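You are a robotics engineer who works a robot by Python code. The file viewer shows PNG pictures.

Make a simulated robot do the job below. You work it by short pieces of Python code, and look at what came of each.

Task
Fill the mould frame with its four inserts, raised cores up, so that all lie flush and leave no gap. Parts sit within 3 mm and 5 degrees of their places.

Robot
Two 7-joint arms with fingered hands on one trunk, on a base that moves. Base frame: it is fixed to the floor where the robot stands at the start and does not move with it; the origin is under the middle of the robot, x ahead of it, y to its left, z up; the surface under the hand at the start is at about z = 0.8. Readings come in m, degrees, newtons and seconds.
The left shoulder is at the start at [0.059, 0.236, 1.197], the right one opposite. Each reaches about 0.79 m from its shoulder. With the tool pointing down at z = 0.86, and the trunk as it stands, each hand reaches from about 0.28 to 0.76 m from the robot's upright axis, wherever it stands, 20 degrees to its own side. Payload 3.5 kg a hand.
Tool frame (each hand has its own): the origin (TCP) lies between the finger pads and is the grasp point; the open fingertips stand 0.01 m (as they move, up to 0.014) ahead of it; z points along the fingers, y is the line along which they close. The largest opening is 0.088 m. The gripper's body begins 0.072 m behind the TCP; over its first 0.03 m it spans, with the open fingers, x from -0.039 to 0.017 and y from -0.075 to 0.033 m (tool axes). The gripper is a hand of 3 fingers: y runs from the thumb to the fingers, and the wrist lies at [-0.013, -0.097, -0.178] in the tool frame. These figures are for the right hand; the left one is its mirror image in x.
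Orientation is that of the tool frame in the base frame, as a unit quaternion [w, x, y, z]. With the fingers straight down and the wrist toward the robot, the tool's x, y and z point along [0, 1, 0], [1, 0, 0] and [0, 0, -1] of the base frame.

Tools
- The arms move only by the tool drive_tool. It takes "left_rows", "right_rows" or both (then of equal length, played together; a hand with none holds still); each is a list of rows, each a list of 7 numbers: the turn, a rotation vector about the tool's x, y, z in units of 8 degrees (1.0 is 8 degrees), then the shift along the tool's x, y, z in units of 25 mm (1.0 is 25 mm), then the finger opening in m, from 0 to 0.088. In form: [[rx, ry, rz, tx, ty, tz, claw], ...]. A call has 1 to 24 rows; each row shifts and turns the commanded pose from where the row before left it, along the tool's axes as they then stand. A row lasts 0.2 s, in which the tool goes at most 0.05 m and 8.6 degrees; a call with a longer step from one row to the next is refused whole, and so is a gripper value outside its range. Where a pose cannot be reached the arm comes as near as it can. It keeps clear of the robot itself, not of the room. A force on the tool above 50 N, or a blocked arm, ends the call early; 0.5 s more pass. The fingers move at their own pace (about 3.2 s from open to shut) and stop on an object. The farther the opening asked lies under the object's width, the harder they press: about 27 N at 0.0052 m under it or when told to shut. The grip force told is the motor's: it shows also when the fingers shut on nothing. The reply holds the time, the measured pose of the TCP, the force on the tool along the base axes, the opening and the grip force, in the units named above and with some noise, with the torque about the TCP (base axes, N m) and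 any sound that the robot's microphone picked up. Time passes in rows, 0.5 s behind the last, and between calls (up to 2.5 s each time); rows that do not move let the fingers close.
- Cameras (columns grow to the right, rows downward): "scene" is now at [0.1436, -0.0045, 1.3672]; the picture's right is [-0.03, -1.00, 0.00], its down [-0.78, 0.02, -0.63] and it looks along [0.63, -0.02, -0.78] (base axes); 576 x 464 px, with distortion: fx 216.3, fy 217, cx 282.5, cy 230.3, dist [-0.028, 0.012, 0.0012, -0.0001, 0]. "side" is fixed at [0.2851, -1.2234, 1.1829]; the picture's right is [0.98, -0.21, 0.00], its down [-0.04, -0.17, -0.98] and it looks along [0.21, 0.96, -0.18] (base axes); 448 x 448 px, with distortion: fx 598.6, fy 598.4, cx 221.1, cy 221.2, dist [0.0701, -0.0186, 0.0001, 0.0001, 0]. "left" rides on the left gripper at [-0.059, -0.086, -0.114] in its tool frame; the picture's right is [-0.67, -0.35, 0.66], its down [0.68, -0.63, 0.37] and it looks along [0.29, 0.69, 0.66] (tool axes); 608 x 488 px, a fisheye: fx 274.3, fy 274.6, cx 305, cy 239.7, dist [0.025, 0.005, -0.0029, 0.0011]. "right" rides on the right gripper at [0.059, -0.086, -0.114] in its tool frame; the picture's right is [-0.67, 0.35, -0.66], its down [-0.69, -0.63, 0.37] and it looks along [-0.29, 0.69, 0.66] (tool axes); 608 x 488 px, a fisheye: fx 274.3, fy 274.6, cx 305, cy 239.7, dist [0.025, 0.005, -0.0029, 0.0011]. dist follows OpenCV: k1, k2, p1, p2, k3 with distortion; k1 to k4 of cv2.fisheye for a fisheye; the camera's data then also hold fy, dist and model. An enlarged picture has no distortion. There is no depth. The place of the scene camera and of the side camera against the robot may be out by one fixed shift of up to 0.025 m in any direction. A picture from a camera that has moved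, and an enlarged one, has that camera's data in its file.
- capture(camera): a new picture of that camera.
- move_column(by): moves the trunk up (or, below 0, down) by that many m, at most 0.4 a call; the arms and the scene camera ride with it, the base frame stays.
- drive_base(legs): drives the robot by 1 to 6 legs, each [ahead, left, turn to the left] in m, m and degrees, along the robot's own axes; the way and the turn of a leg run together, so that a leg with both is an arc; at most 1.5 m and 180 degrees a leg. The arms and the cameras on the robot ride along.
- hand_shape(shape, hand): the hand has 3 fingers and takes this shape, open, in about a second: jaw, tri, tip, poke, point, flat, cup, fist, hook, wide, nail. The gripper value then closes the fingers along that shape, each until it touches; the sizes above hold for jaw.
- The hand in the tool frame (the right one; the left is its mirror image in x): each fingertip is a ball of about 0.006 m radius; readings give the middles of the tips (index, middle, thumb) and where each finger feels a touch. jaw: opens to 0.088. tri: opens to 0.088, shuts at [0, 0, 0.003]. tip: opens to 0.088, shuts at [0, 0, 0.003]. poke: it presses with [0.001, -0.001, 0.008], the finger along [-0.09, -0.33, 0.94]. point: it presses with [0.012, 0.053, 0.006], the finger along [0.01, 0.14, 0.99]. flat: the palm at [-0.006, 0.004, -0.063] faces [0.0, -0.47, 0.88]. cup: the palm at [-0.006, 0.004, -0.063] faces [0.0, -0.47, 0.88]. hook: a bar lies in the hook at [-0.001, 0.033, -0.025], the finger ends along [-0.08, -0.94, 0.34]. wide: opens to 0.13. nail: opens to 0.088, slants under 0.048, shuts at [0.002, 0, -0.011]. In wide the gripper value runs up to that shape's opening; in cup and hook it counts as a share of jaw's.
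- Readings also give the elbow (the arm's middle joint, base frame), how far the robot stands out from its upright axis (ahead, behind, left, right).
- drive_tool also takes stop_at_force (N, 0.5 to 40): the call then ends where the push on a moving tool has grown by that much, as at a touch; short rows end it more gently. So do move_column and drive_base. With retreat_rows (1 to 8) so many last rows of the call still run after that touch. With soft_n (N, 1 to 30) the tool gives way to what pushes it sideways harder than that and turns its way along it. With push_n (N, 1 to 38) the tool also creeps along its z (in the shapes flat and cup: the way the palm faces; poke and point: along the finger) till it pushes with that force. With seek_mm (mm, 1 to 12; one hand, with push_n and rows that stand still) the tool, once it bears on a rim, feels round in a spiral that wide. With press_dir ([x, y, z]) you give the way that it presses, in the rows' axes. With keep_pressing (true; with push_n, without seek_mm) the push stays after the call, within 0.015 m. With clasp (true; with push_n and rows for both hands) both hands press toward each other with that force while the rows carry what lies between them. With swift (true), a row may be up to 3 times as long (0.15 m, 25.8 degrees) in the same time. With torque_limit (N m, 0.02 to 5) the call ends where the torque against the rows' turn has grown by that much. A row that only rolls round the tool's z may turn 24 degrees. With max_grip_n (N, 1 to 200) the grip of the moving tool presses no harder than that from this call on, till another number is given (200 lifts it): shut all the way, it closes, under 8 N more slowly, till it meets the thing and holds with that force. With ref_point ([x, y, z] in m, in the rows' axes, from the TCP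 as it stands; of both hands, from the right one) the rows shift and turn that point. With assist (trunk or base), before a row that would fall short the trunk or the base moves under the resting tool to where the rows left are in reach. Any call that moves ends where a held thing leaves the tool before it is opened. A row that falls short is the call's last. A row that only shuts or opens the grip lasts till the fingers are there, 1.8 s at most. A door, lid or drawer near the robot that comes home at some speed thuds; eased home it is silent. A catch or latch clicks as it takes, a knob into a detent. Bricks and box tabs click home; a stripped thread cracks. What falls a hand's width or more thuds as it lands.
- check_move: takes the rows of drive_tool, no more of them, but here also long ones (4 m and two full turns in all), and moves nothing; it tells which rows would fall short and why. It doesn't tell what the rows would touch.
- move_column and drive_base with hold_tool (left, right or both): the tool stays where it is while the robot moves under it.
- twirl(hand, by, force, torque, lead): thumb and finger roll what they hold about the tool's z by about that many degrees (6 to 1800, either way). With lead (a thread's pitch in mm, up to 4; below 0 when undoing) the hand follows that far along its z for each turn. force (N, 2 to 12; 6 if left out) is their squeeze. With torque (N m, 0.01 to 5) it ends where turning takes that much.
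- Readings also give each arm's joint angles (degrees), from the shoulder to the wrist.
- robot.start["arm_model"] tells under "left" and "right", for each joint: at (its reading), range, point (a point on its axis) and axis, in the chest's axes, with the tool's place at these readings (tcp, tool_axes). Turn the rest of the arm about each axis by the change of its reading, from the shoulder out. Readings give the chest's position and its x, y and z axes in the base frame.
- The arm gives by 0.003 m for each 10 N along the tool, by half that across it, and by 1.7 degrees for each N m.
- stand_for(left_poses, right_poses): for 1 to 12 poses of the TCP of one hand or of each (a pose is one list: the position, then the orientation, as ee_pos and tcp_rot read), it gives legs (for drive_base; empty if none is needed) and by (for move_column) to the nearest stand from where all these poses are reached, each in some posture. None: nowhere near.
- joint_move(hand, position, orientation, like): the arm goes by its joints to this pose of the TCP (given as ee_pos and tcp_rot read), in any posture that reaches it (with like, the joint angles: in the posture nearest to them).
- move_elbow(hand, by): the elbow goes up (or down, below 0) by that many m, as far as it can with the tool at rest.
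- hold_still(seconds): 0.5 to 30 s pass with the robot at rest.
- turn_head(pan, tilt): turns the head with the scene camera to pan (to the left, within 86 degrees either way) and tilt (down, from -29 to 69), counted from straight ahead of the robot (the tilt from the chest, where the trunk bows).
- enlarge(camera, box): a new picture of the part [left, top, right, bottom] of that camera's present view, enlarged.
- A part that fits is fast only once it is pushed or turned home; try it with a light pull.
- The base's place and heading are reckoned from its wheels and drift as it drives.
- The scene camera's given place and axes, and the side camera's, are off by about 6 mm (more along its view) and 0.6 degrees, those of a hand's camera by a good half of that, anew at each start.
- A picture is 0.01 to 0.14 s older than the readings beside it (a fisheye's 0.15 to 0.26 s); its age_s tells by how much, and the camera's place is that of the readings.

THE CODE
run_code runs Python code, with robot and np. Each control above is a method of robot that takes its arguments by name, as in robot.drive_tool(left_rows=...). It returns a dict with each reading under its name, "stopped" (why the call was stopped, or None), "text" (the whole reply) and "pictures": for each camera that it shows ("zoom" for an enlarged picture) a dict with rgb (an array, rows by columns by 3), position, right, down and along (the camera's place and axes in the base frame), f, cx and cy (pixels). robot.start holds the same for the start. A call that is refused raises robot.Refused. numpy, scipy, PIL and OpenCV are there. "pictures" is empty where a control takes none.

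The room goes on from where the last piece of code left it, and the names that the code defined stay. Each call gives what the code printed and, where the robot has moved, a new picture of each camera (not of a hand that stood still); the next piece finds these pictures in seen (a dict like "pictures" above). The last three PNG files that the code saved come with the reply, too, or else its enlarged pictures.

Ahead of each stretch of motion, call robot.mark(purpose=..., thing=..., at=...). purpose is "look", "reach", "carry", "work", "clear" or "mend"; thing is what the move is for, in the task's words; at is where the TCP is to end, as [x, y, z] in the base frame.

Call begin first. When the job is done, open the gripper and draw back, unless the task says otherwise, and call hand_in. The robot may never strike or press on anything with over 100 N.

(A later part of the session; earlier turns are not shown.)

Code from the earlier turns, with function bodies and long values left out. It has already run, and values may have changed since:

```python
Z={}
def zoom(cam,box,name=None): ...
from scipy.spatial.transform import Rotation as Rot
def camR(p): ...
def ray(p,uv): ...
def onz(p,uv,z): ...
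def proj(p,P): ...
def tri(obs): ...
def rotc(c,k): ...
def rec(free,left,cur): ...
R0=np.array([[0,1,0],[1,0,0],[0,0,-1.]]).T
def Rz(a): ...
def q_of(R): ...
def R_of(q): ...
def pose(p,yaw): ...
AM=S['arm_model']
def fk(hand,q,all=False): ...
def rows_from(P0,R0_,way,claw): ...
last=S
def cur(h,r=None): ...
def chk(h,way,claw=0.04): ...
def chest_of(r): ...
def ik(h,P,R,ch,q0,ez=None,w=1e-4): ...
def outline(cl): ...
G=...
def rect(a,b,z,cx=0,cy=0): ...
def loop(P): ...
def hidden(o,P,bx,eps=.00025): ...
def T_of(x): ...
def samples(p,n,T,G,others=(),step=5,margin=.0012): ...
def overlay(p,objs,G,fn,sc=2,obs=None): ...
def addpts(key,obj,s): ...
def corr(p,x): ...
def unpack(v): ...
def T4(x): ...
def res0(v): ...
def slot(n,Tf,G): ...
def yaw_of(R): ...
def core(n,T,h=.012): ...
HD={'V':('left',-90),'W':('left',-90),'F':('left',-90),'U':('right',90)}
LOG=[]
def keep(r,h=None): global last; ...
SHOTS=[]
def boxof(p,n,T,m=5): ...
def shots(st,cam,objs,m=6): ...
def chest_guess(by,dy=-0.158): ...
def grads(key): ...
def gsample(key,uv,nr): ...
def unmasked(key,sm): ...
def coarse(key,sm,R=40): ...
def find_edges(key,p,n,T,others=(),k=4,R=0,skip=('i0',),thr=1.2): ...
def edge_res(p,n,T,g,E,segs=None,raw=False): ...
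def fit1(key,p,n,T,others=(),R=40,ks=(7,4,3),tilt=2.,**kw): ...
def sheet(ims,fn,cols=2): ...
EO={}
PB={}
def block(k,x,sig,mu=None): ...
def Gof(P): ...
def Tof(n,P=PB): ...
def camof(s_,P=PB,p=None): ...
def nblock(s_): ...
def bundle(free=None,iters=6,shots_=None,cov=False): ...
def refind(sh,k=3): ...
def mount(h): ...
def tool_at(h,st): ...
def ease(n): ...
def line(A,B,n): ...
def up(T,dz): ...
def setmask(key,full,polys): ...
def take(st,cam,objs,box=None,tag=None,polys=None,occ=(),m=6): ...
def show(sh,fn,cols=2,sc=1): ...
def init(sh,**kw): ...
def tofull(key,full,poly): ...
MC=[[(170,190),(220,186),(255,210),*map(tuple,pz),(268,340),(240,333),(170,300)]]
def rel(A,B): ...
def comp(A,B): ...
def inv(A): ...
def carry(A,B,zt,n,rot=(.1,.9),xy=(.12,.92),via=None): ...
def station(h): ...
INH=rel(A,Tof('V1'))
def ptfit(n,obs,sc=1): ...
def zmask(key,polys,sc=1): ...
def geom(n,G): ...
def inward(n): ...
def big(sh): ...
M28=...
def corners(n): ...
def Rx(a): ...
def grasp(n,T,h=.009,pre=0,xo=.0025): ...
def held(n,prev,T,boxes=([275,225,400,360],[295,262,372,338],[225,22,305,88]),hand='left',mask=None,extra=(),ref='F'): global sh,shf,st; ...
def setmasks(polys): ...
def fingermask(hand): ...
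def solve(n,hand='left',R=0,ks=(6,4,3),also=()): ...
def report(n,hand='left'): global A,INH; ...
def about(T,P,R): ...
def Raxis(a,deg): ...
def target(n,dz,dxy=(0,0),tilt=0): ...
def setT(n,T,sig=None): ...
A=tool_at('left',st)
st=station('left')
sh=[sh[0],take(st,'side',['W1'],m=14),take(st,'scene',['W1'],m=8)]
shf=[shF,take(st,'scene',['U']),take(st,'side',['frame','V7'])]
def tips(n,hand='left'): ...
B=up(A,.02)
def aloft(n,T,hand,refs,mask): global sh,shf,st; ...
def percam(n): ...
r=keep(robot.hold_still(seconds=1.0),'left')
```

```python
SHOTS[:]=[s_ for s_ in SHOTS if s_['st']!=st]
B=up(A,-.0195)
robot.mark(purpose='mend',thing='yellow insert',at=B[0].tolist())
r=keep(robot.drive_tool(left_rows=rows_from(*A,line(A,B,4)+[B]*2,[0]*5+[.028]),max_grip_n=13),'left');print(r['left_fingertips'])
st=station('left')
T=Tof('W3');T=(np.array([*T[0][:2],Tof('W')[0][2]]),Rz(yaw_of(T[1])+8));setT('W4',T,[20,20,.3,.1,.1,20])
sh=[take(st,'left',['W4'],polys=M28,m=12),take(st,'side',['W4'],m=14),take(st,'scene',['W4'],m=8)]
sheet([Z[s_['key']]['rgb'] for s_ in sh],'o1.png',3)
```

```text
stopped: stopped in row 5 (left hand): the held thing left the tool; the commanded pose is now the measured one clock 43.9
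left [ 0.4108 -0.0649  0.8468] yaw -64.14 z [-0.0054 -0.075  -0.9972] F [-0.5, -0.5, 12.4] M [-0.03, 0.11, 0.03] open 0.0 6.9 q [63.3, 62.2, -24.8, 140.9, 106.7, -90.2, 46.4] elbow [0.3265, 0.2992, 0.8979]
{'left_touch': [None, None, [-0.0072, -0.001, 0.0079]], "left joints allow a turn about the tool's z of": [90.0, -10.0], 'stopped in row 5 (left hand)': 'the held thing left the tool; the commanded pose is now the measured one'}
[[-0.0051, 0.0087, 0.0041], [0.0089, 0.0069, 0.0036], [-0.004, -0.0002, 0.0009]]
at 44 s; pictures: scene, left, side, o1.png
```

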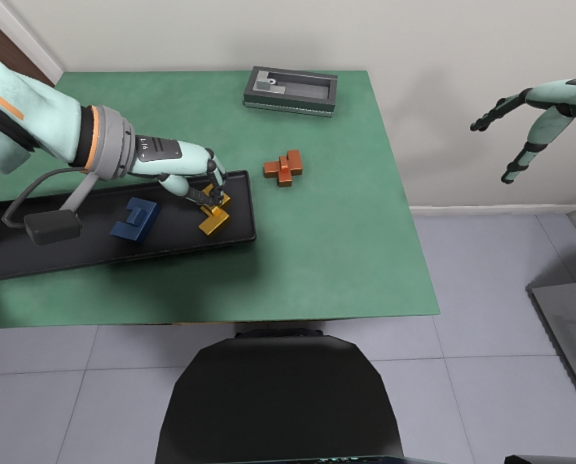

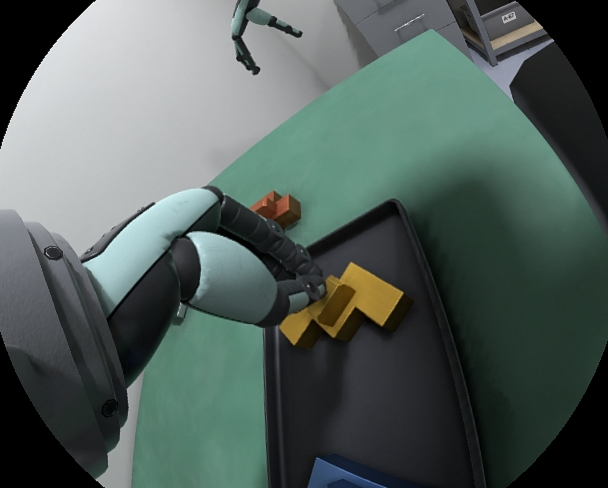

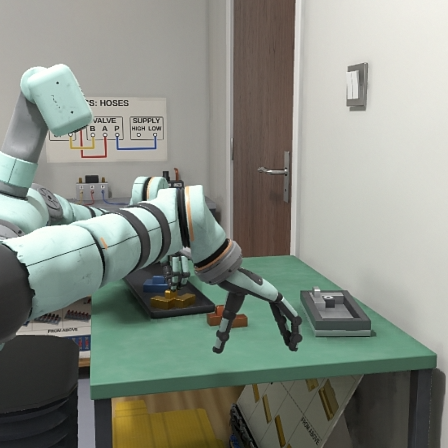

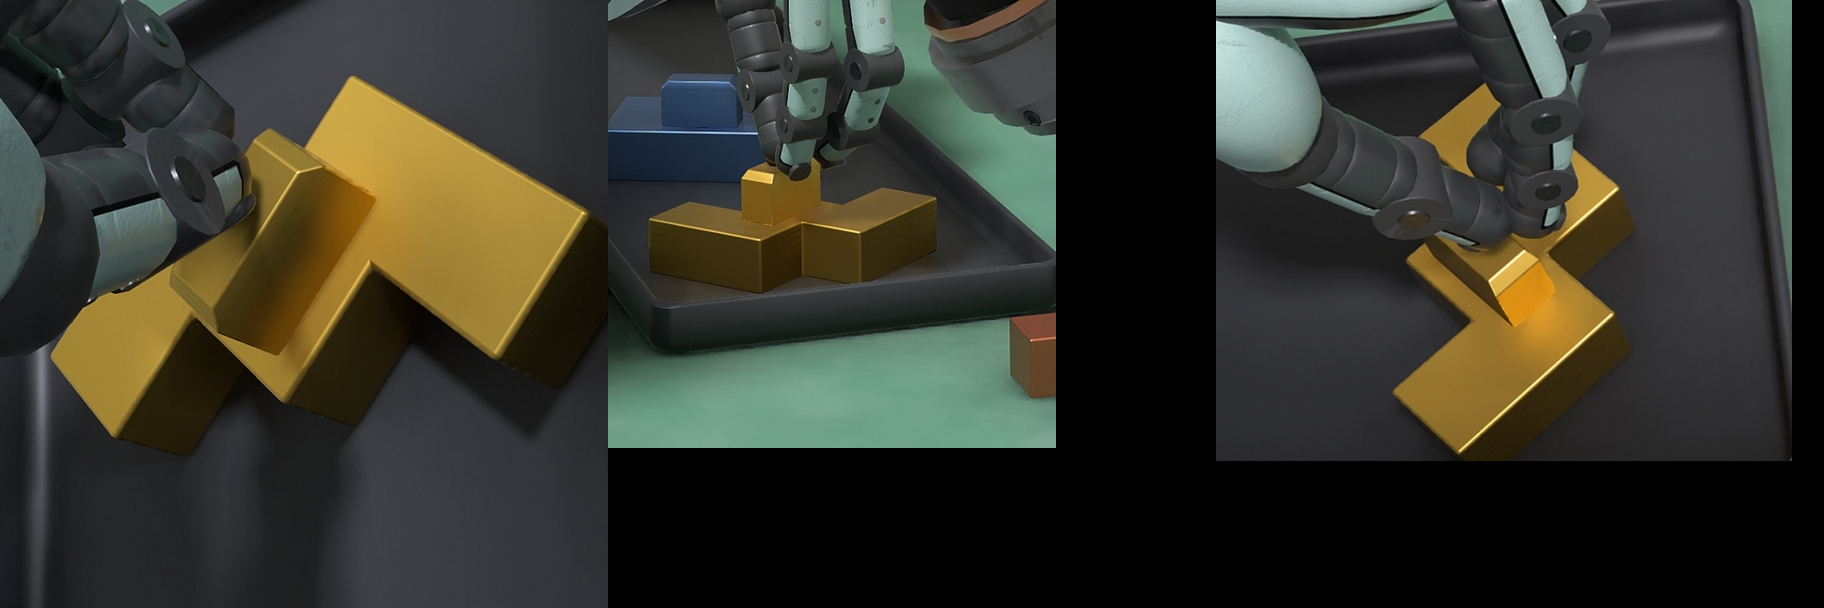

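```python
ptfit('W4',[(sh[0],'t 0 352 75;t 9 586 212;t 8 497 358;t 7 372 264;t 6 285 403;b 6 353 427;t 4 116 436;t 3 50 355;b 4 190 457;c0 3 377 198;c0 2 279 356')])
T=Tof('W4');setT('W4',(np.array([*T[0][:2],Tof('W')[0][2]]),Rz(yaw_of(T[1]))))
A=tool_at('left',st);GW=grasp('W',Tof('W4'),h=.0085,pre=3,xo=.002)
for ty in(0,-3,-5):
    Gt=about(GW,core('W',Tof('W4'),.009),Raxis(GW[1][:,1],ty));print(ik('left',*Gt,chest_of(last),np.array(last['left_joint angles']))[:2])
GW=about(GW,core('W',Tof('W4'),.009),Raxis(GW[1][:,1],-3))
A1=up(A,.006)
way=line(A,A1,2)+line(A1,up(GW,.019),5)
rows=rows_from(*A,way,[0]+[.028]*6)
c=robot.check_move(left_rows=rows_from(*A,way+[GW],.028));print(c['text'],A[0],GW[0])
```

```text
W4 [414.7575 -57.0579 823.3283   0.1549  -0.4364  47.2448] 3.0442340210565817
(array([  54.2588,   25.0862,  -11.5067,  144.    ,  123.7693, -164.    ,   99.0047]), np.float64(0.012129394202826823))
(array([  52.6193,   23.4754,   -8.8621,  144.    ,  124.983 , -164.    ,   98.3235]), np.float64(0.0086828673331811))
(array([  51.6011,   22.422 ,   -7.2023,  144.    ,  125.796 , -164.    ,   97.9721]), np.float64(0.006313928278376466))
left hand would fall short: row 6, 8 (row 6: joint 4 at its end (1 is at the shoulder); short by 0.001 m and 5.0 degrees; another posture of the arm reaches the last pose; with assist the robot looks for a place from which the rows are in reach)
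left fingertips at the last pose, as now bent (base frame): [[0.412, -0.072, 0.827], [0.42, -0.061, 0.827], [0.406, -0.065, 0.83]] [ 0.4119 -0.0638  0.8472] [ 0.4085 -0.0629  0.8348]
at 44 s; pictures: scene, side
```

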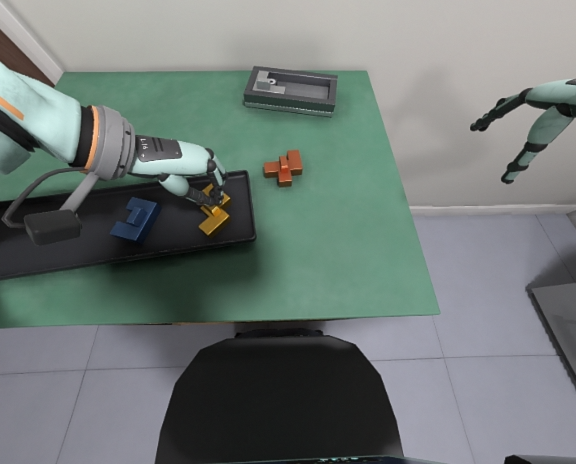

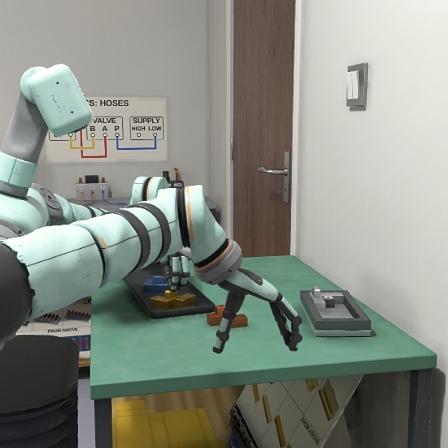

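```python
def chest_guess(by,dy=-0.159):
    p=20.9+(-by-.18)*105
    return np.array([.0018+.316*(np.sin(np.radians(p))-.0995),dy,1.1883+by-.302*(.995-np.cos(np.radians(p)))]),Rot.from_euler('y',p,degrees=True).as_matrix()
G0_=grasp('W',Tof('W4'),h=.0085,pre=3,xo=.002)
for by in(-.13,-.11,-.09):
    ch=chest_guess(by);print(by)
    for ty in(0,-3):
      for dz in(0,.04):
        Gt=up(about(G0_,core('W',Tof('W4'),.009),Raxis(G0_[1][:,1],ty)),dz);q,e,pts=ik('left',*Gt,ch,np.array(last['left_joint angles']),.93);print(' W',ty,dz,q.round(0),round(e,4),pts[3])
    for n in'WFU':
        Gt=grasp(n,slot(n,Tof('frame'),G),pre=6);q,e,pts=ik(HD[n][0],*Gt,ch,np.array(AM['right']['at']),.95);print(' place',n,q.round(0),round(e,4))
for ez in(.9,.95,1.):
    q,e,pts=ik('right',*G0_,chest_of(last),np.array(last['right_joint angles']),ez);print('right W',q.round(0),round(e,4),pts[3])
```

```text
-0.13
 W 0 0 [ 55.  58. -41. 143.  76. -92.  70.] 0.0 [0.2942 0.2914 0.93  ]
 W 0 0.04 [  58.   55.  -33.  144.   88. -103.   74.] 0.0 [0.3078 0.2788 0.93  ]
 W -3 0 [ 54.  59. -40. 142.  78. -89.  68.] 0.0 [0.2885 0.2962 0.93  ]
 W -3 0.04 [ 56.  56. -31. 143.  89. -99.  72.] 0.0 [0.3021 0.2843 0.93  ]
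 place W [ 83.  16. -42.  64.  52. -86.  67.] 0.0
 place F [ 85.   8. -39.  58.  47. -87.  67.] 0.0
 place U [  79.   24.  -10.   47.  102. -105.  -28.] 0.0
-0.11
 W 0 0 [ 49.  55. -41. 139.  72. -90.  65.] 0.0 [0.2714 0.2866 0.93  ]
 W 0 0.04 [  51.   52.  -33.  141.   83. -101.   68.] 0.0 [0.2844 0.2749 0.93  ]
 W -3 0 [ 48.  56. -40. 138.  74. -87.  62.] 0.0 [0.2665 0.2906 0.93  ]
 W -3 0.04 [ 50.  53. -32. 140.  84. -98.  66.] 0.0 [0.2795 0.2795 0.93  ]
 place W [ 79.  10. -36.  58.  44. -82.  60.] 0.0
 place F [ 81.   3. -32.  52.  38. -81.  60.] 0.0
 place U [  79.   15.    8.   37.   84. -108.  -36.] 0.0
-0.09
 W 0 0 [ 43.  51. -41. 135.  68. -88.  59.] 0.0 [0.2474 0.2794 0.93  ]
 W 0 0.04 [ 45.  48. -34. 138.  78. -99.  62.] 0.0 [0.26   0.2684 0.93  ]
 W -3 0 [ 42.  52. -39. 134.  70. -86.  57.] 0.0 [0.2434 0.2826 0.93  ]
 W -3 0.04 [ 44.  49. -32. 137.  80. -96.  60.] 0.0 [0.2559 0.2721 0.93  ]
 place W [ 75.   4. -27.  50.  35. -76.  52.] 0.0001
 place F [ 79.  -2. -25.  43.  29. -74.  53.] 0.0001
 place U [ 84.  14.  18.  19.  71. -99. -50.] 0.0004
right W [-51. 147.  90. 138. 100. -80. 163.] 0.2012 [ 0.3244 -0.5579  1.114 ]
right W [-51. 147.  90. 138. 100. -80. 163.] 0.2012 [ 0.3243 -0.5579  1.114 ]
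right W [-51. 147.  90. 138. 100. -80. 163.] 0.2012 [ 0.3243 -0.5578  1.1141]
at 44 s; pictures: none, as the robot has not moved
```

```python
robot.mark(purpose='mend',thing='yellow insert',at=GW[0].tolist())
A1=up(A,.008)
r=keep(robot.drive_tool(left_rows=rows_from(*A,line(A,A1,3)+[A1],[0,0,.03,.03])),'left');print(r['left_fingertips'])
r=keep(robot.move_column(by=0.06,hold_tool='left'),'left');print(r['chest position'],r['chest axes'],r['left_fingertips'])
st=station('left')
sh=[take(st,'left',['W4'],polys=M28),take(st,'left',['F'],polys=M28),take(st,'scene',['W4']),take(st,'scene',['F']),take(st,'scene',['U'])];shf=[]
SHOTS[:]=[s_ for s_ in SHOTS if s_['st']!=st-1]
fingermask('left');init(sh,R=30);fr=[f'nl{st}',f'ns{st}','W4'];bundle(fr,shots_=sh);fingermask('left');refind(sh,4);bundle(fr,shots_=sh);report('W4');print(PB['W4'])
```

```text
stopped: None clock 45.2
left [ 0.4113 -0.0621  0.8514] yaw -64.14 z [-0.0058 -0.0731 -0.9973] F [0.1, -0.5, 0.0] M [-0.01, 0.02, -0.03] open 0.0271 0.2 q [64.1, 63.1, -24.4, 141.0, 107.9, -90.2, 46.7] elbow [0.3251, 0.2989, 0.9008]
{"left joints allow a turn about the tool's z of": [90.0, -10.0]}
[[-0.005, 0.0213, 0.0026], [0.0086, 0.0201, 0.0034], [0.0, -0.0211, 0.0018]]
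stopped: None clock 46.9
left [ 0.4121 -0.063   0.8501] yaw -64.14 z [-0.0058 -0.0731 -0.9973] F [-1.0, -0.3, -0.2] M [0.01, 0.0, 0.01] open 0.0293 0.0 q [47.9, 54.6, -29.4, 133.9, 94.5, -86.3, 33.7] elbow [0.2739, 0.2866, 0.9156]
{}
[0.0493, -0.1582, 1.0613] [[0.9674, 0.0013, -0.2531], [-0.0013, 1.0, 0.0005], [0.2531, -0.0001, 0.9674]] [[-0.005, 0.0213, 0.0026], [0.0087, 0.0207, 0.0029], [0.0, -0.0211, 0.0018]]
median res 0.521217941301596 step 0.025250881795259295
median res 0.5716671317758859 step 0.026381547632765883
tool [ 0.4109 -0.0627  0.8498] core in tool [-1.3032 -2.8108 16.9533] tilt in tool [  3.3122   3.0803 -21.2543]
W4 corners in frame (top | bottom)
[[-315.22   50.01   -7.93 -315.23   50.04  -25.69]
 [-303.57   68.7    -7.91 -303.58   68.73  -25.66]
 [-284.89   57.05   -7.94 -284.9    57.08  -25.69]
 [-261.95   93.85   -7.89 -261.96   93.88  -25.64]
 [-280.06  105.13   -7.86 -280.07  105.16  -25.61]
 [-291.71   86.45   -7.89 -291.72   86.48  -25.64]
 [-310.4    98.09   -7.86 -310.4    98.12  -25.61]
 [-322.04   79.41   -7.88 -322.05   79.43  -25.64]
 [-340.73   91.05   -7.86 -340.74   91.08  -25.61]
 [-352.02   72.95   -7.88 -352.03   72.98  -25.63]]
turn off slot (frame axes) [  0.0829   0.053  -31.9342]
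[412.8456 -57.1813 823.7657   0.0718   0.0278  47.0698]
at 47 s; pictures: scene, right, left, side, o1.png
```

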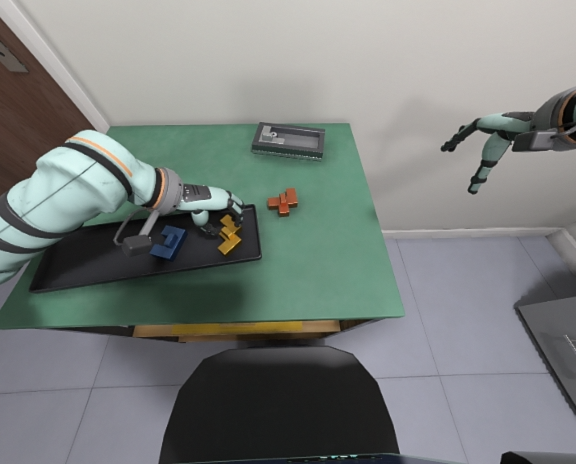

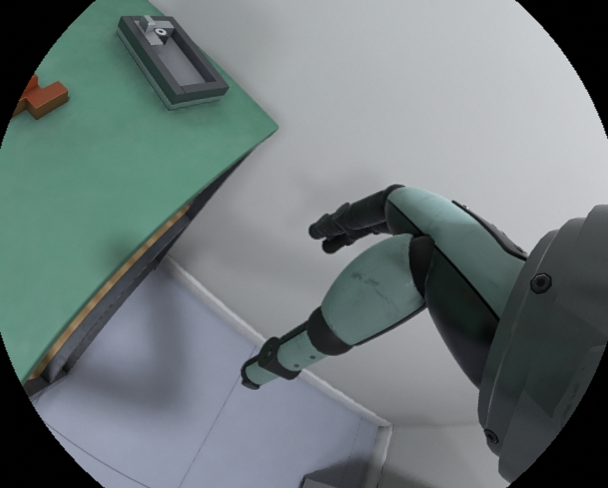

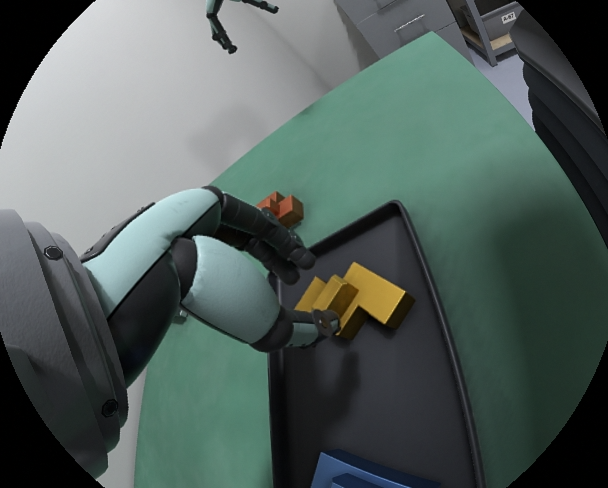

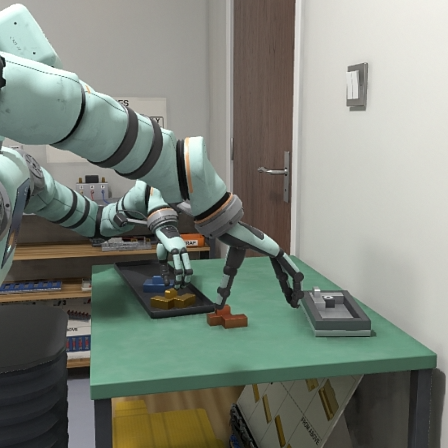

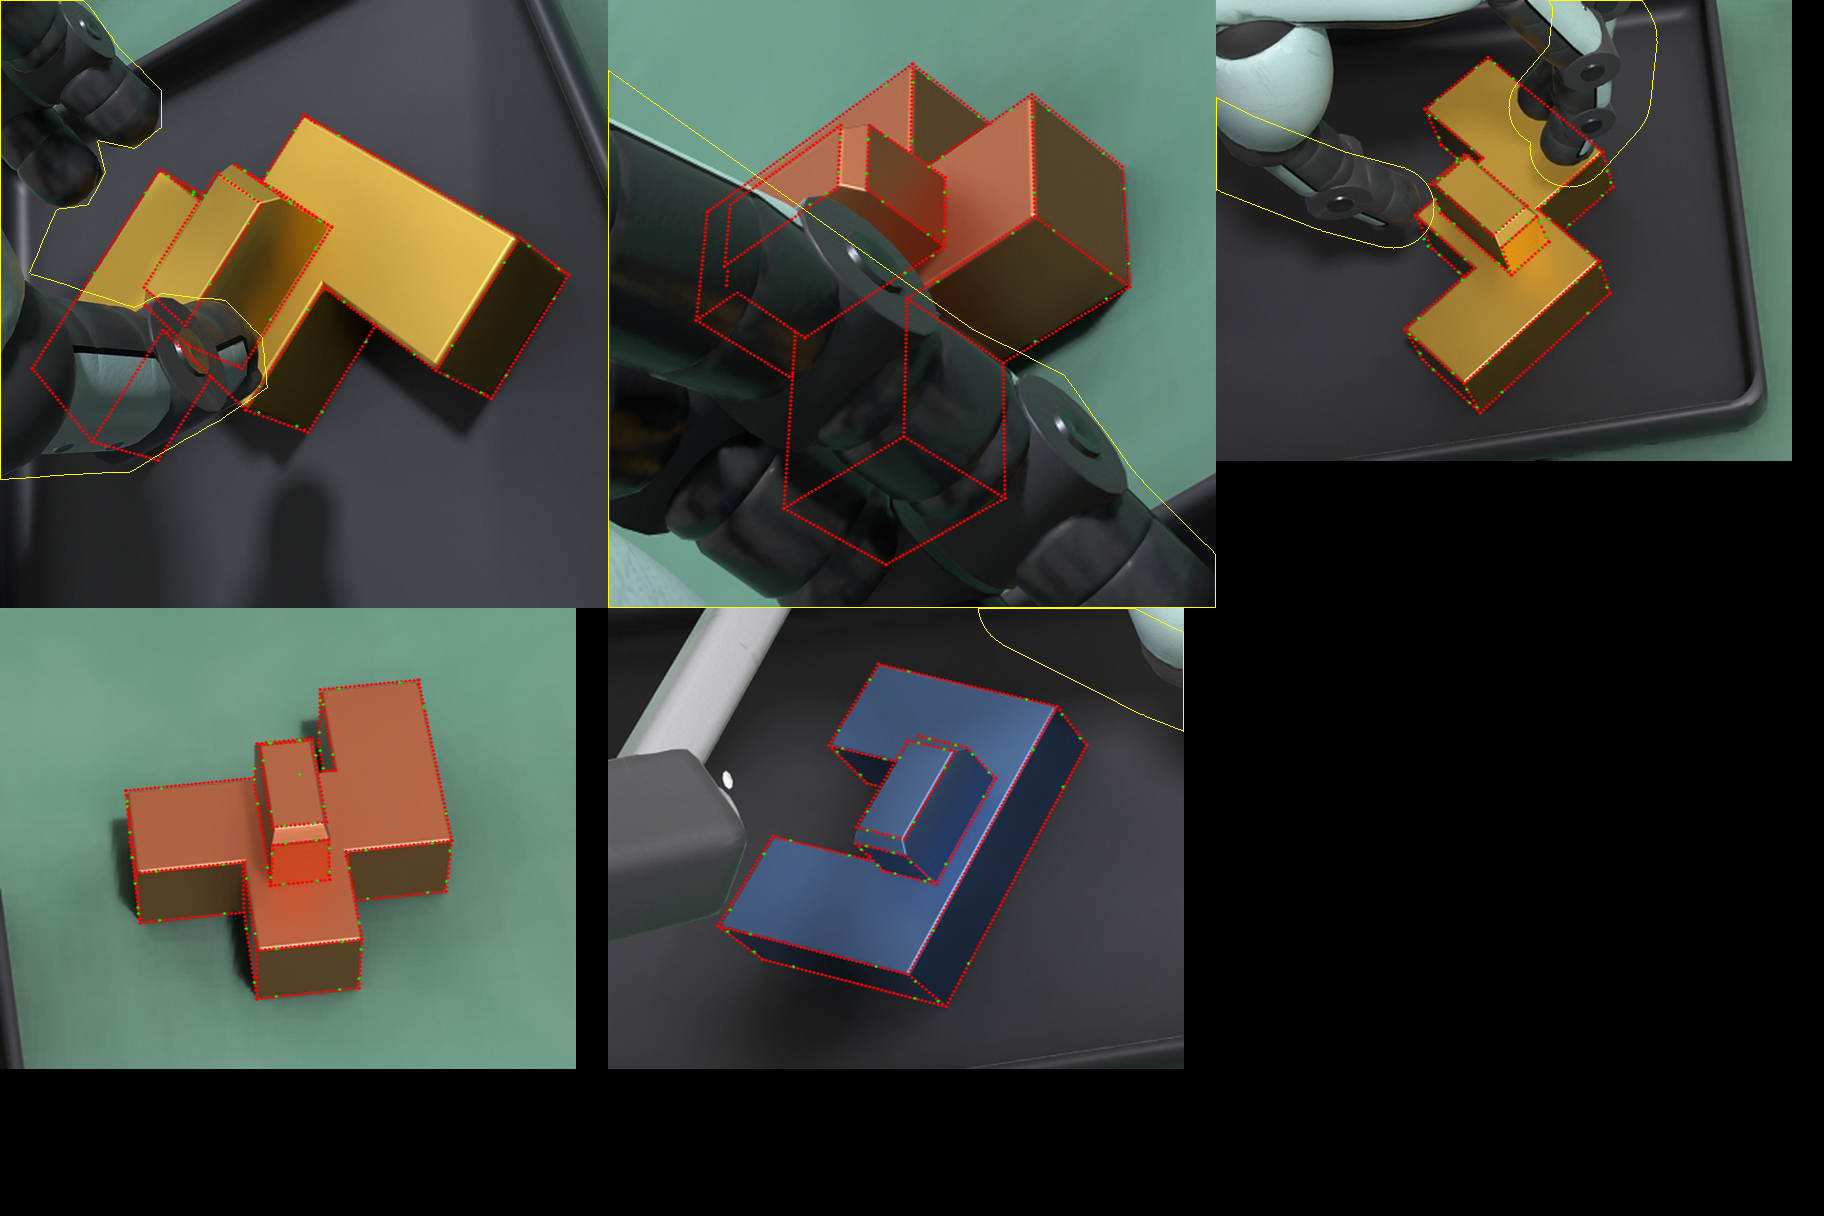

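```python
GW=grasp('W',Tof('W4'),h=.0085,pre=4,xo=.0018)
way=line(A,GW,8);rot=line(A,GW,6)+[GW]*2;way=[(w[0],q[1]) for w,q in zip(way,rot)]
rows=rows_from(*A,way+[GW]*3,[.03]*5+[.022]*4+[0,0])
c=robot.check_move(left_rows=rows);print(c['text'],ik('left',*GW,chest_of(last),np.array(last['left_joint angles']))[:2]);assert 'every row' in c['text']
robot.mark(purpose='mend',thing='yellow insert',at=GW[0].tolist())
r=keep(robot.drive_tool(left_rows=rows,max_grip_n=13),'left');print(r['left_fingertips'])
def aloft(n,T,hand,refs,mask,yaws=(0,)):
    global st,sh,shf,A,INH
    st=station(hand);setT(n,T,[10,10,10,10,10,20])
    sh=[take(st,hand,[n],polys=mask,m=12),take(st,'side',[n],m=14),take(st,'scene',[n],m=8)]
    PB[f'nd{st}']=PB['nd13'].copy()
    shf=[take(st,c,[o],polys=mask if c==hand else None) for c,o in refs];fr=[f'n{hand[0]}{st}',f'ns{st}']
    init(shf,R=30);bundle(fr,shots_=shf);fingermask(hand);A=tool_at(hand,st);ims=[]
    for i,s_ in enumerate(sh):
        best=None;p=camof(s_)
        for y in yaws:
            T1,E=fit1(s_['key'],p,n,about(T,core(n[0],T),Rz(y)),R=24,tilt=6,ks=(10,7,4,3));sc=np.sum(E[:,3]/(1+edge_res(p,n,T1,G,E)**2)) if len(E) else 0
            if best is None or sc>best[0]: best=sc,T1,E
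        sc,T1,E=best;EO[s_['key'],n]=E;I=rel(A,T1)
        print(s_['cam'],Z[s_['key']]['age_s'],round(sc,1),'tilt in tool',Rot.from_matrix(I[1]@Rz(HD[n[0]][1])@R0).as_rotvec(degrees=True).round(1),'core',(A[1].T@(core(n[0],T1,.009)-A[0])*1000).round(1))
        if i==0: setT(n,T1);INH=I
        ims.append(overlay(p,[(n,T1)],G,None,1))
    sheet(ims,'o1.png',3);tips(n[0],hand);SHOTS[:]=[s_ for s_ in SHOTS if s_['st']!=st]
aloft('W5',Tof('W4'),'left',[('left','F'),('scene','F'),('scene','U')],MC,yaws=(-10,-5,0,5,10))
```

```text
every row is in reach
left fingertips at the last pose, as now bent (base frame): [[0.419, -0.08, 0.835], [0.429, -0.07, 0.835], [0.392, -0.048, 0.832]] (array([ 44.8505,  49.6155, -33.6074, 141.4131,  74.9125, -98.8522,  63.7748]), np.float64(8.26673261174214e-08))
stopped: None clock 50.1
left [ 0.4074 -0.0621  0.8342] yaw -42.92 z [ 0.0502 -0.0501 -0.9975] F [-0.1, 0.9, 0.4] M [-0.01, -0.02, 0.0] open 0.0088 12.4 q [46.4, 52.9, -35.5, 142.2, 74.1, -95.2, 64.6] elbow [0.2687, 0.2816, 0.9068]
{'left_mean force': [-0.08, -0.31, 0.23], 'left_touch': [[-0.0045, 0.0058, 0.0031], [0.0102, 0.0067, 0.0033], [0.0007, -0.0057, 0.0024]], 'right_mean force': [0.04, 0.05, 0.03], "left joints allow a turn about the tool's z of": [300.0, -10.0]}
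[[-0.0046, 0.0086, 0.0041], [0.0102, 0.0101, 0.0027], [0.0003, -0.0098, 0.002]]
median res 0.44634101526292896 step 0.015011832381347906
left 0.229 30.1 tilt in tool [ 4.  -0.1 -0.2] core [ 1.4 -0.2  1.8]
side 0.025 26.5 tilt in tool [ 4.5  0.4 -0.7] core [1.1 0.7 3.1]
scene 0.027 25.6 tilt in tool [ 4.1 -0.2 -0.3] core [1.5 0.3 2.9]
_fingertips [[-6.0, -9.0, 7.3], [8.8, -10.4, 8.8], [-1.1, 9.5, 8.1]]
_touch [[-5.9, -6.1, 8.1], [8.8, -7.0, 8.0], [-0.7, 5.4, 8.0]]
at 50 s; pictures: scene, left, side, o1.png
```

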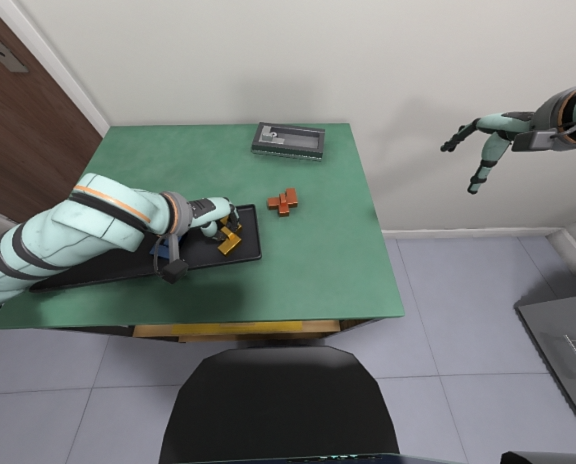

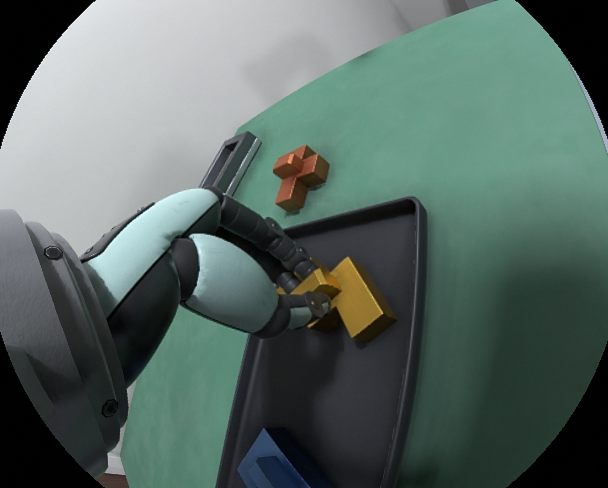

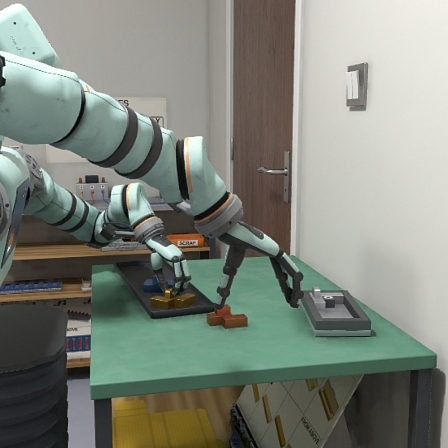

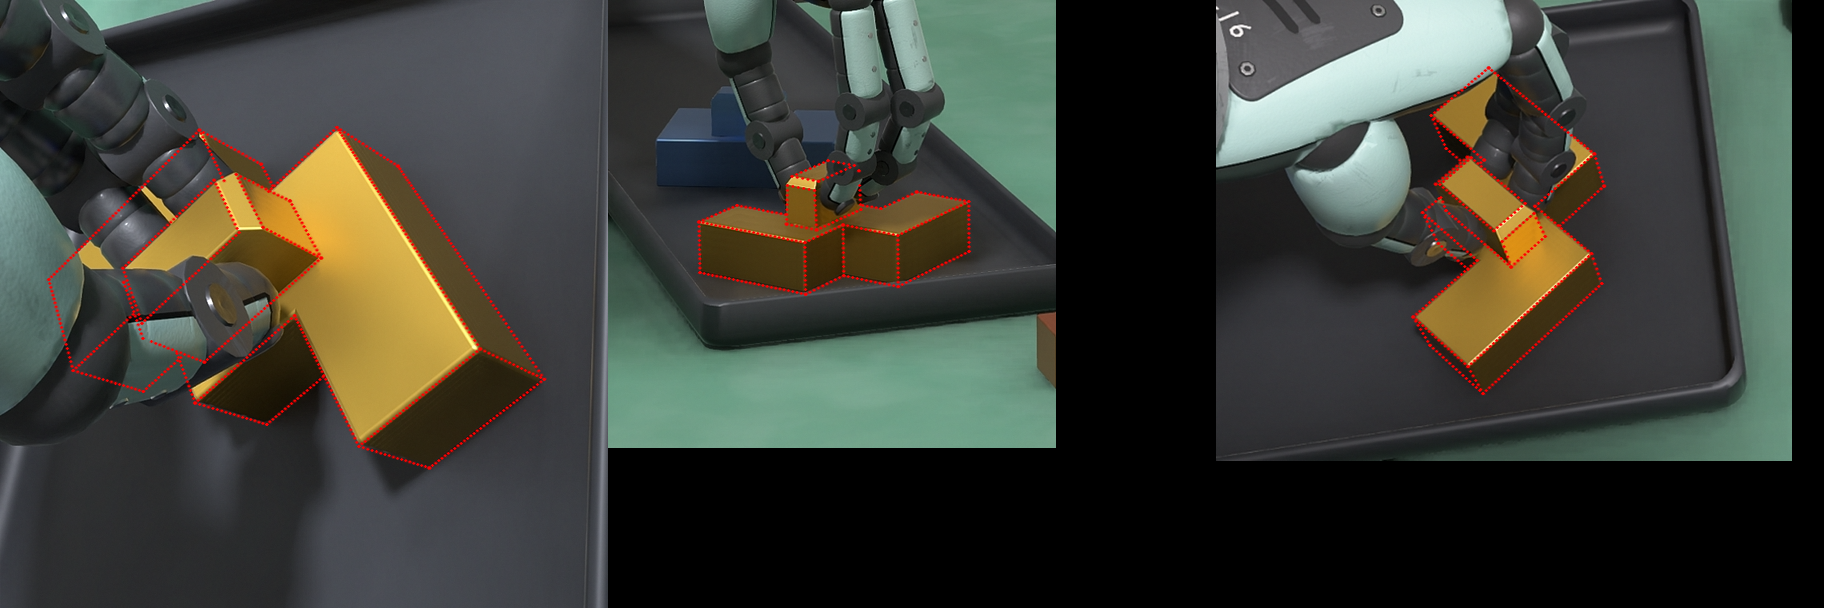

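```python
B=up(A,.010)
robot.mark(purpose='carry',thing='yellow insert',at=target('W',0)[0].tolist())
way=[up(A,z) for z in(.001,.0025,.004,.0052,.0064,.0075,.0085,.0094,.010)]
r=keep(robot.drive_tool(left_rows=rows_from(*A,way,0)),'left');print(r['left_fingertips'])
aloft('W6',up(Tof('W5'),.009),'left',[('left','F'),('scene','F')],MC,yaws=(-10,-5,0,5,10))
```

```text
stopped: None clock 52.4
left [ 0.4071 -0.0609  0.8474] yaw -42.92 z [ 0.0502 -0.0501 -0.9975] F [-0.1, 0.6, -4.1] M [0.0, -0.01, 0.02] open 0.0086 13.0 q [48.5, 53.9, -34.8, 142.8, 76.9, -96.3, 66.4] elbow [0.2742, 0.2856, 0.9164]
{'left_touch': [[-0.0058, 0.0056, 0.0034], [0.0094, 0.0067, 0.0022], [-0.0018, -0.006, 0.0034]], "left joints allow a turn about the tool's z of": [300.0, -10.0]}
[[-0.0059, 0.009, 0.003], [0.0102, 0.0101, 0.0027], [-0.001, -0.0102, 0.0023]]
median res 0.4280489099493061 step 0.008950631395155041
left 0.233 33.1 tilt in tool [ 5.  -0.1  0.1] core [ 1.3 -0.2  2.3]
side 0.028 25.8 tilt in tool [ 5.6  0.3 -0.3] core [ 0.8 -0.5  2.6]
scene 0.031 27.1 tilt in tool [ 4.8 -0.4  0.2] core [ 1.3 -0.8  2.8]
_fingertips [[-7.2, -9.3, 9.1], [8.9, -10.3, 9.5], [-2.3, 9.9, 8.1]]
_touch [[-7.1, -5.9, 8.4], [8.1, -6.9, 9.7], [-3.1, 5.6, 7.4]]
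at 52 s; pictures: scene, left, side, o1.png
```

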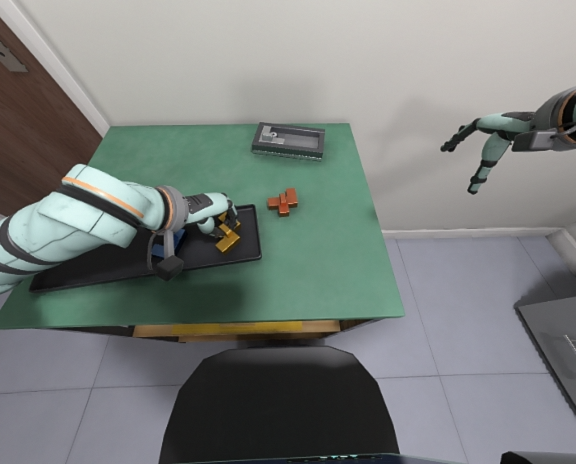

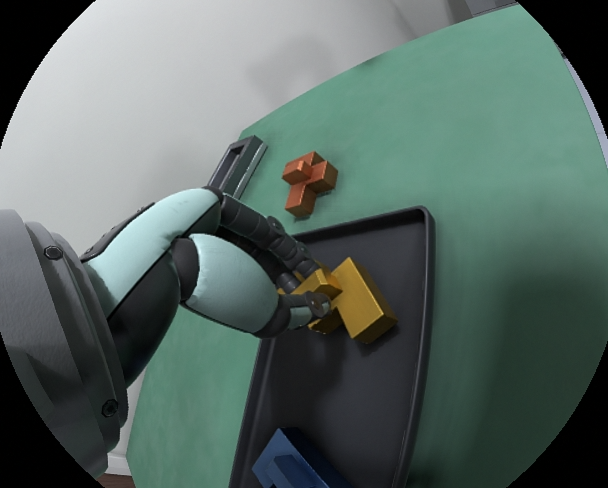

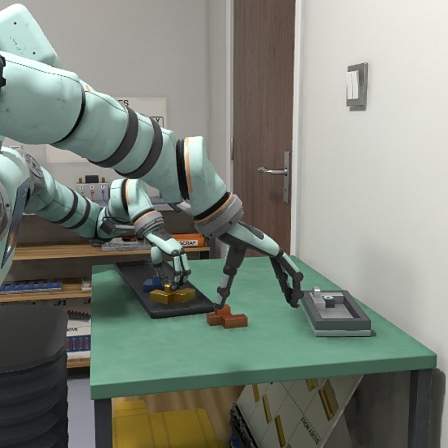

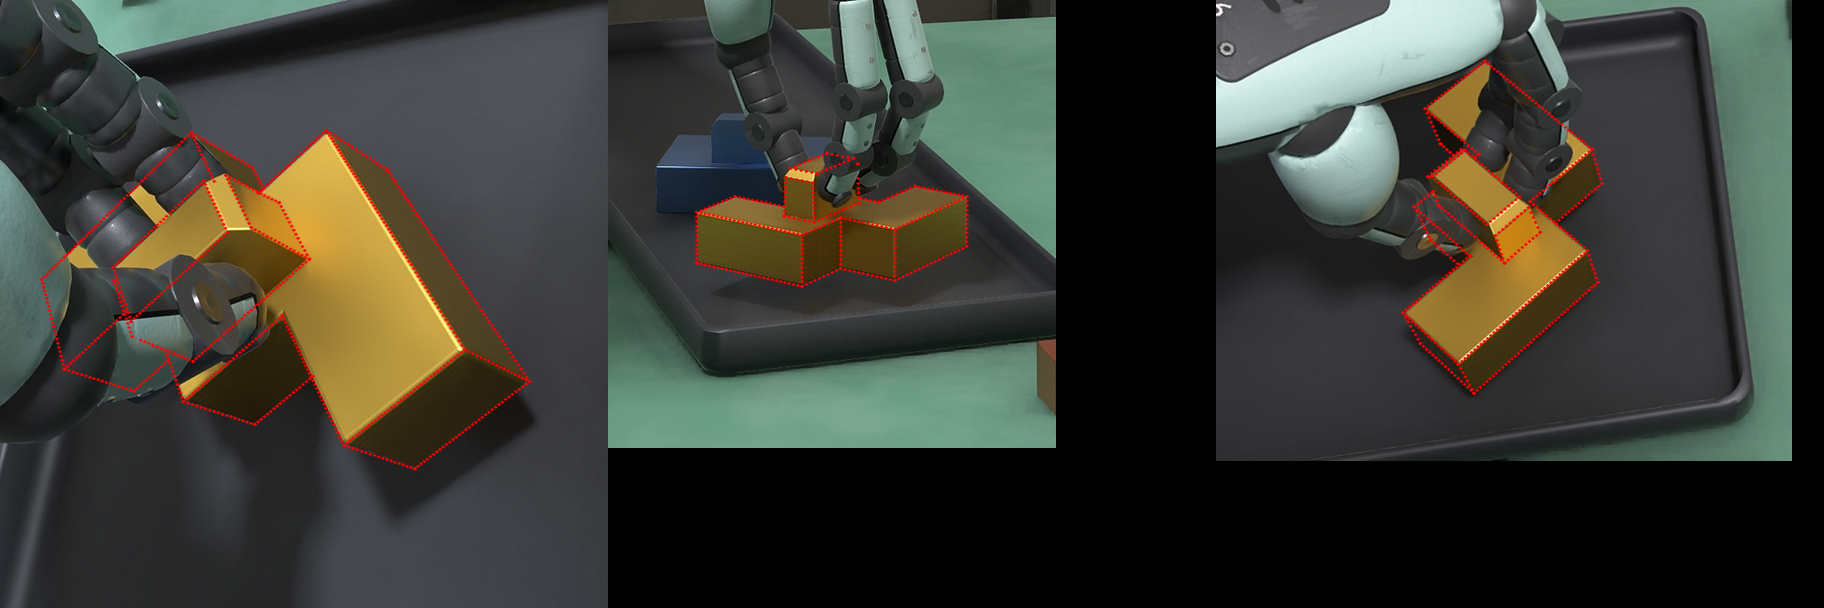

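```python
B=target('W',G['d']+.008)
way=carry(A,B,.892,18,xy=(.05,.86),rot=(.15,.88));rows=rows_from(*A,way,0)
c=robot.check_move(left_rows=rows_from(*A,way+[target('W',0)],0));print(c['text']);assert 'every row' in c['text']
print(np.array([w[0]-B[0] for w in way[10:]]))
r=keep(robot.drive_tool(left_rows=rows),'left');print(r['left_fingertips'],B[0])
def held(n,T,hand='left',mask=None,extra=()):
    global st,sh,shf
    st=station(hand);setT(n,T,[20,20,20,30,30,10])
    sh=[take(st,c,[n,'frame',*extra],polys=mask if c==hand else None,m=m) for c,m in((hand,10),('side',18),('scene',14))]
    shf=[take(st,hand,['frame',*extra],polys=mask,occ=[n]),take(st,'scene',['frame',*extra],m=3,occ=[n]),take(st,'side',['frame',*extra],occ=[n])]
    PB[f'nd{st}']=PB['nd13'].copy()
def solve(n,hand='left',R=0,ks=(6,4,3),also=()):
    fr=[f'n{hand[0]}{st}',f'ns{st}',f'nd{st}']
    for s_ in shf[:2]: EO[s_['key'],'frame']=fit1(s_['key'],camof(s_),'frame',Tof('frame'),[(m,Tof(m)) for m in s_['objs'][1:]+[n]],R=30,tilt=.5)[1]
    bundle(fr[:2],shots_=shf[:2]);fingermask(hand);refind(shf,4);bundle(fr,shots_=shf)
    if R:
        for s_ in sh: EO[s_['key'],n]=fit1(s_['key'],camof(s_),n,Tof(n),[(m,Tof(m)) for m in s_['objs'][1:]],R=R,tilt=4,ks=(8,6,4,3))[1]
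        bundle(fr+[n],shots_=sh+shf)
    for k in ks: refind(sh+shf,k);bundle(fr+[n,*also],shots_=sh+shf)
    report(n,hand);Tf=Tof('frame');print('off slot mm',Tf[1].T@(core(n[0],Tof(n),-G['t'])-core(n[0],slot(n[0],Tf,G),-G['t']))*1000);tips(n[0],hand)
held('W7',comp(B,INH),mask=MC,extra=['V7']);solve('W7',R=24)
```

```text
every row is in reach
left fingertips at the last pose, as now bent (base frame): [[0.708, -0.191, 0.841], [0.712, -0.175, 0.841], [0.691, -0.182, 0.84]]
[[-0.066   0.0273  0.0233]
 [-0.0421  0.0174  0.0233]
 [-0.0225  0.0093  0.0222]
 [-0.0084  0.0035  0.0181]
 [-0.0009  0.0004  0.0124]
 [ 0.      0.      0.0065]
 [ 0.      0.      0.0019]
 [ 0.      0.      0.    ]]
stopped: None clock 56.9
left [ 0.6997 -0.1837  0.8672] yaw -10.91 z [ 0.0857 -0.0096 -0.9963] F [0.5, 0.1, -2.9] M [0.01, -0.01, 0.0] open 0.0083 12.7 q [85.9, 17.2, -44.7, 62.7, 56.9, -86.4, 67.8] elbow [0.3974, 0.0591, 0.9839]
{'left_touch': [[-0.0037, 0.0057, 0.0038], [0.009, 0.0054, 0.004], [-0.0019, -0.0066, 0.003]], "left joints allow a turn about the tool's z of": [60.0, -50.0]}
[[-0.0045, 0.0102, 0.003], [0.0094, 0.0104, 0.0028], [-0.001, -0.0102, 0.0023]] [ 0.701  -0.1837  0.8687]
median res 0.30425859219264084 step 0.008838273670632724
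median res 0.3089414201155813 step 0.0046305473909508356
median res 0.48066548496121336 step 0.041057758243275275
median res 0.5282297755709302 step 0.05133940677464604
median res 0.46794217543941163 step 0.026865300759606525
median res 0.3959439217340086 step 0.008584393342340402
tool [ 0.7013 -0.1849  0.8663] core in tool [ 1.2487 -0.3896  1.7873] tilt in tool [ 6.205  -1.2063 -2.1605]
W7 corners in frame (top | bottom)
[[ 11.71 -11.57  24.25  11.37 -11.96   6.5 ]
 [ 10.87  10.43  23.77  10.54  10.04   6.02]
 [ 32.87  11.26  23.33  32.54  10.87   5.59]
 [ 31.22  54.58  22.39  30.89  54.18   4.65]
 [  9.91  53.78  22.81   9.57  53.38   5.07]
 [ 10.75  31.78  23.29  10.41  31.38   5.55]
 [-11.26  30.95  23.73 -11.59  30.55   5.99]
 [-10.42   8.95  24.21 -10.76   8.55   6.46]
 [-32.42   8.12  24.64 -32.76   7.72   6.9 ]
 [-31.61 -13.2   25.11 -31.94 -13.6    7.36]]
turn off slot (frame axes) [-1.2635  1.1154  2.1699]
off slot mm [-0.2777 -1.721  24.0414]
_fingertips [[-6.1, -10.5, 8.8], [7.7, -11.1, 9.3], [-1.9, 9.8, 7.4]]
_touch [[-5.1, -6.1, 7.5], [7.6, -6.3, 7.6], [-2.9, 6.1, 7.1]]
at 57 s; pictures: scene, left, side, o1.png
```

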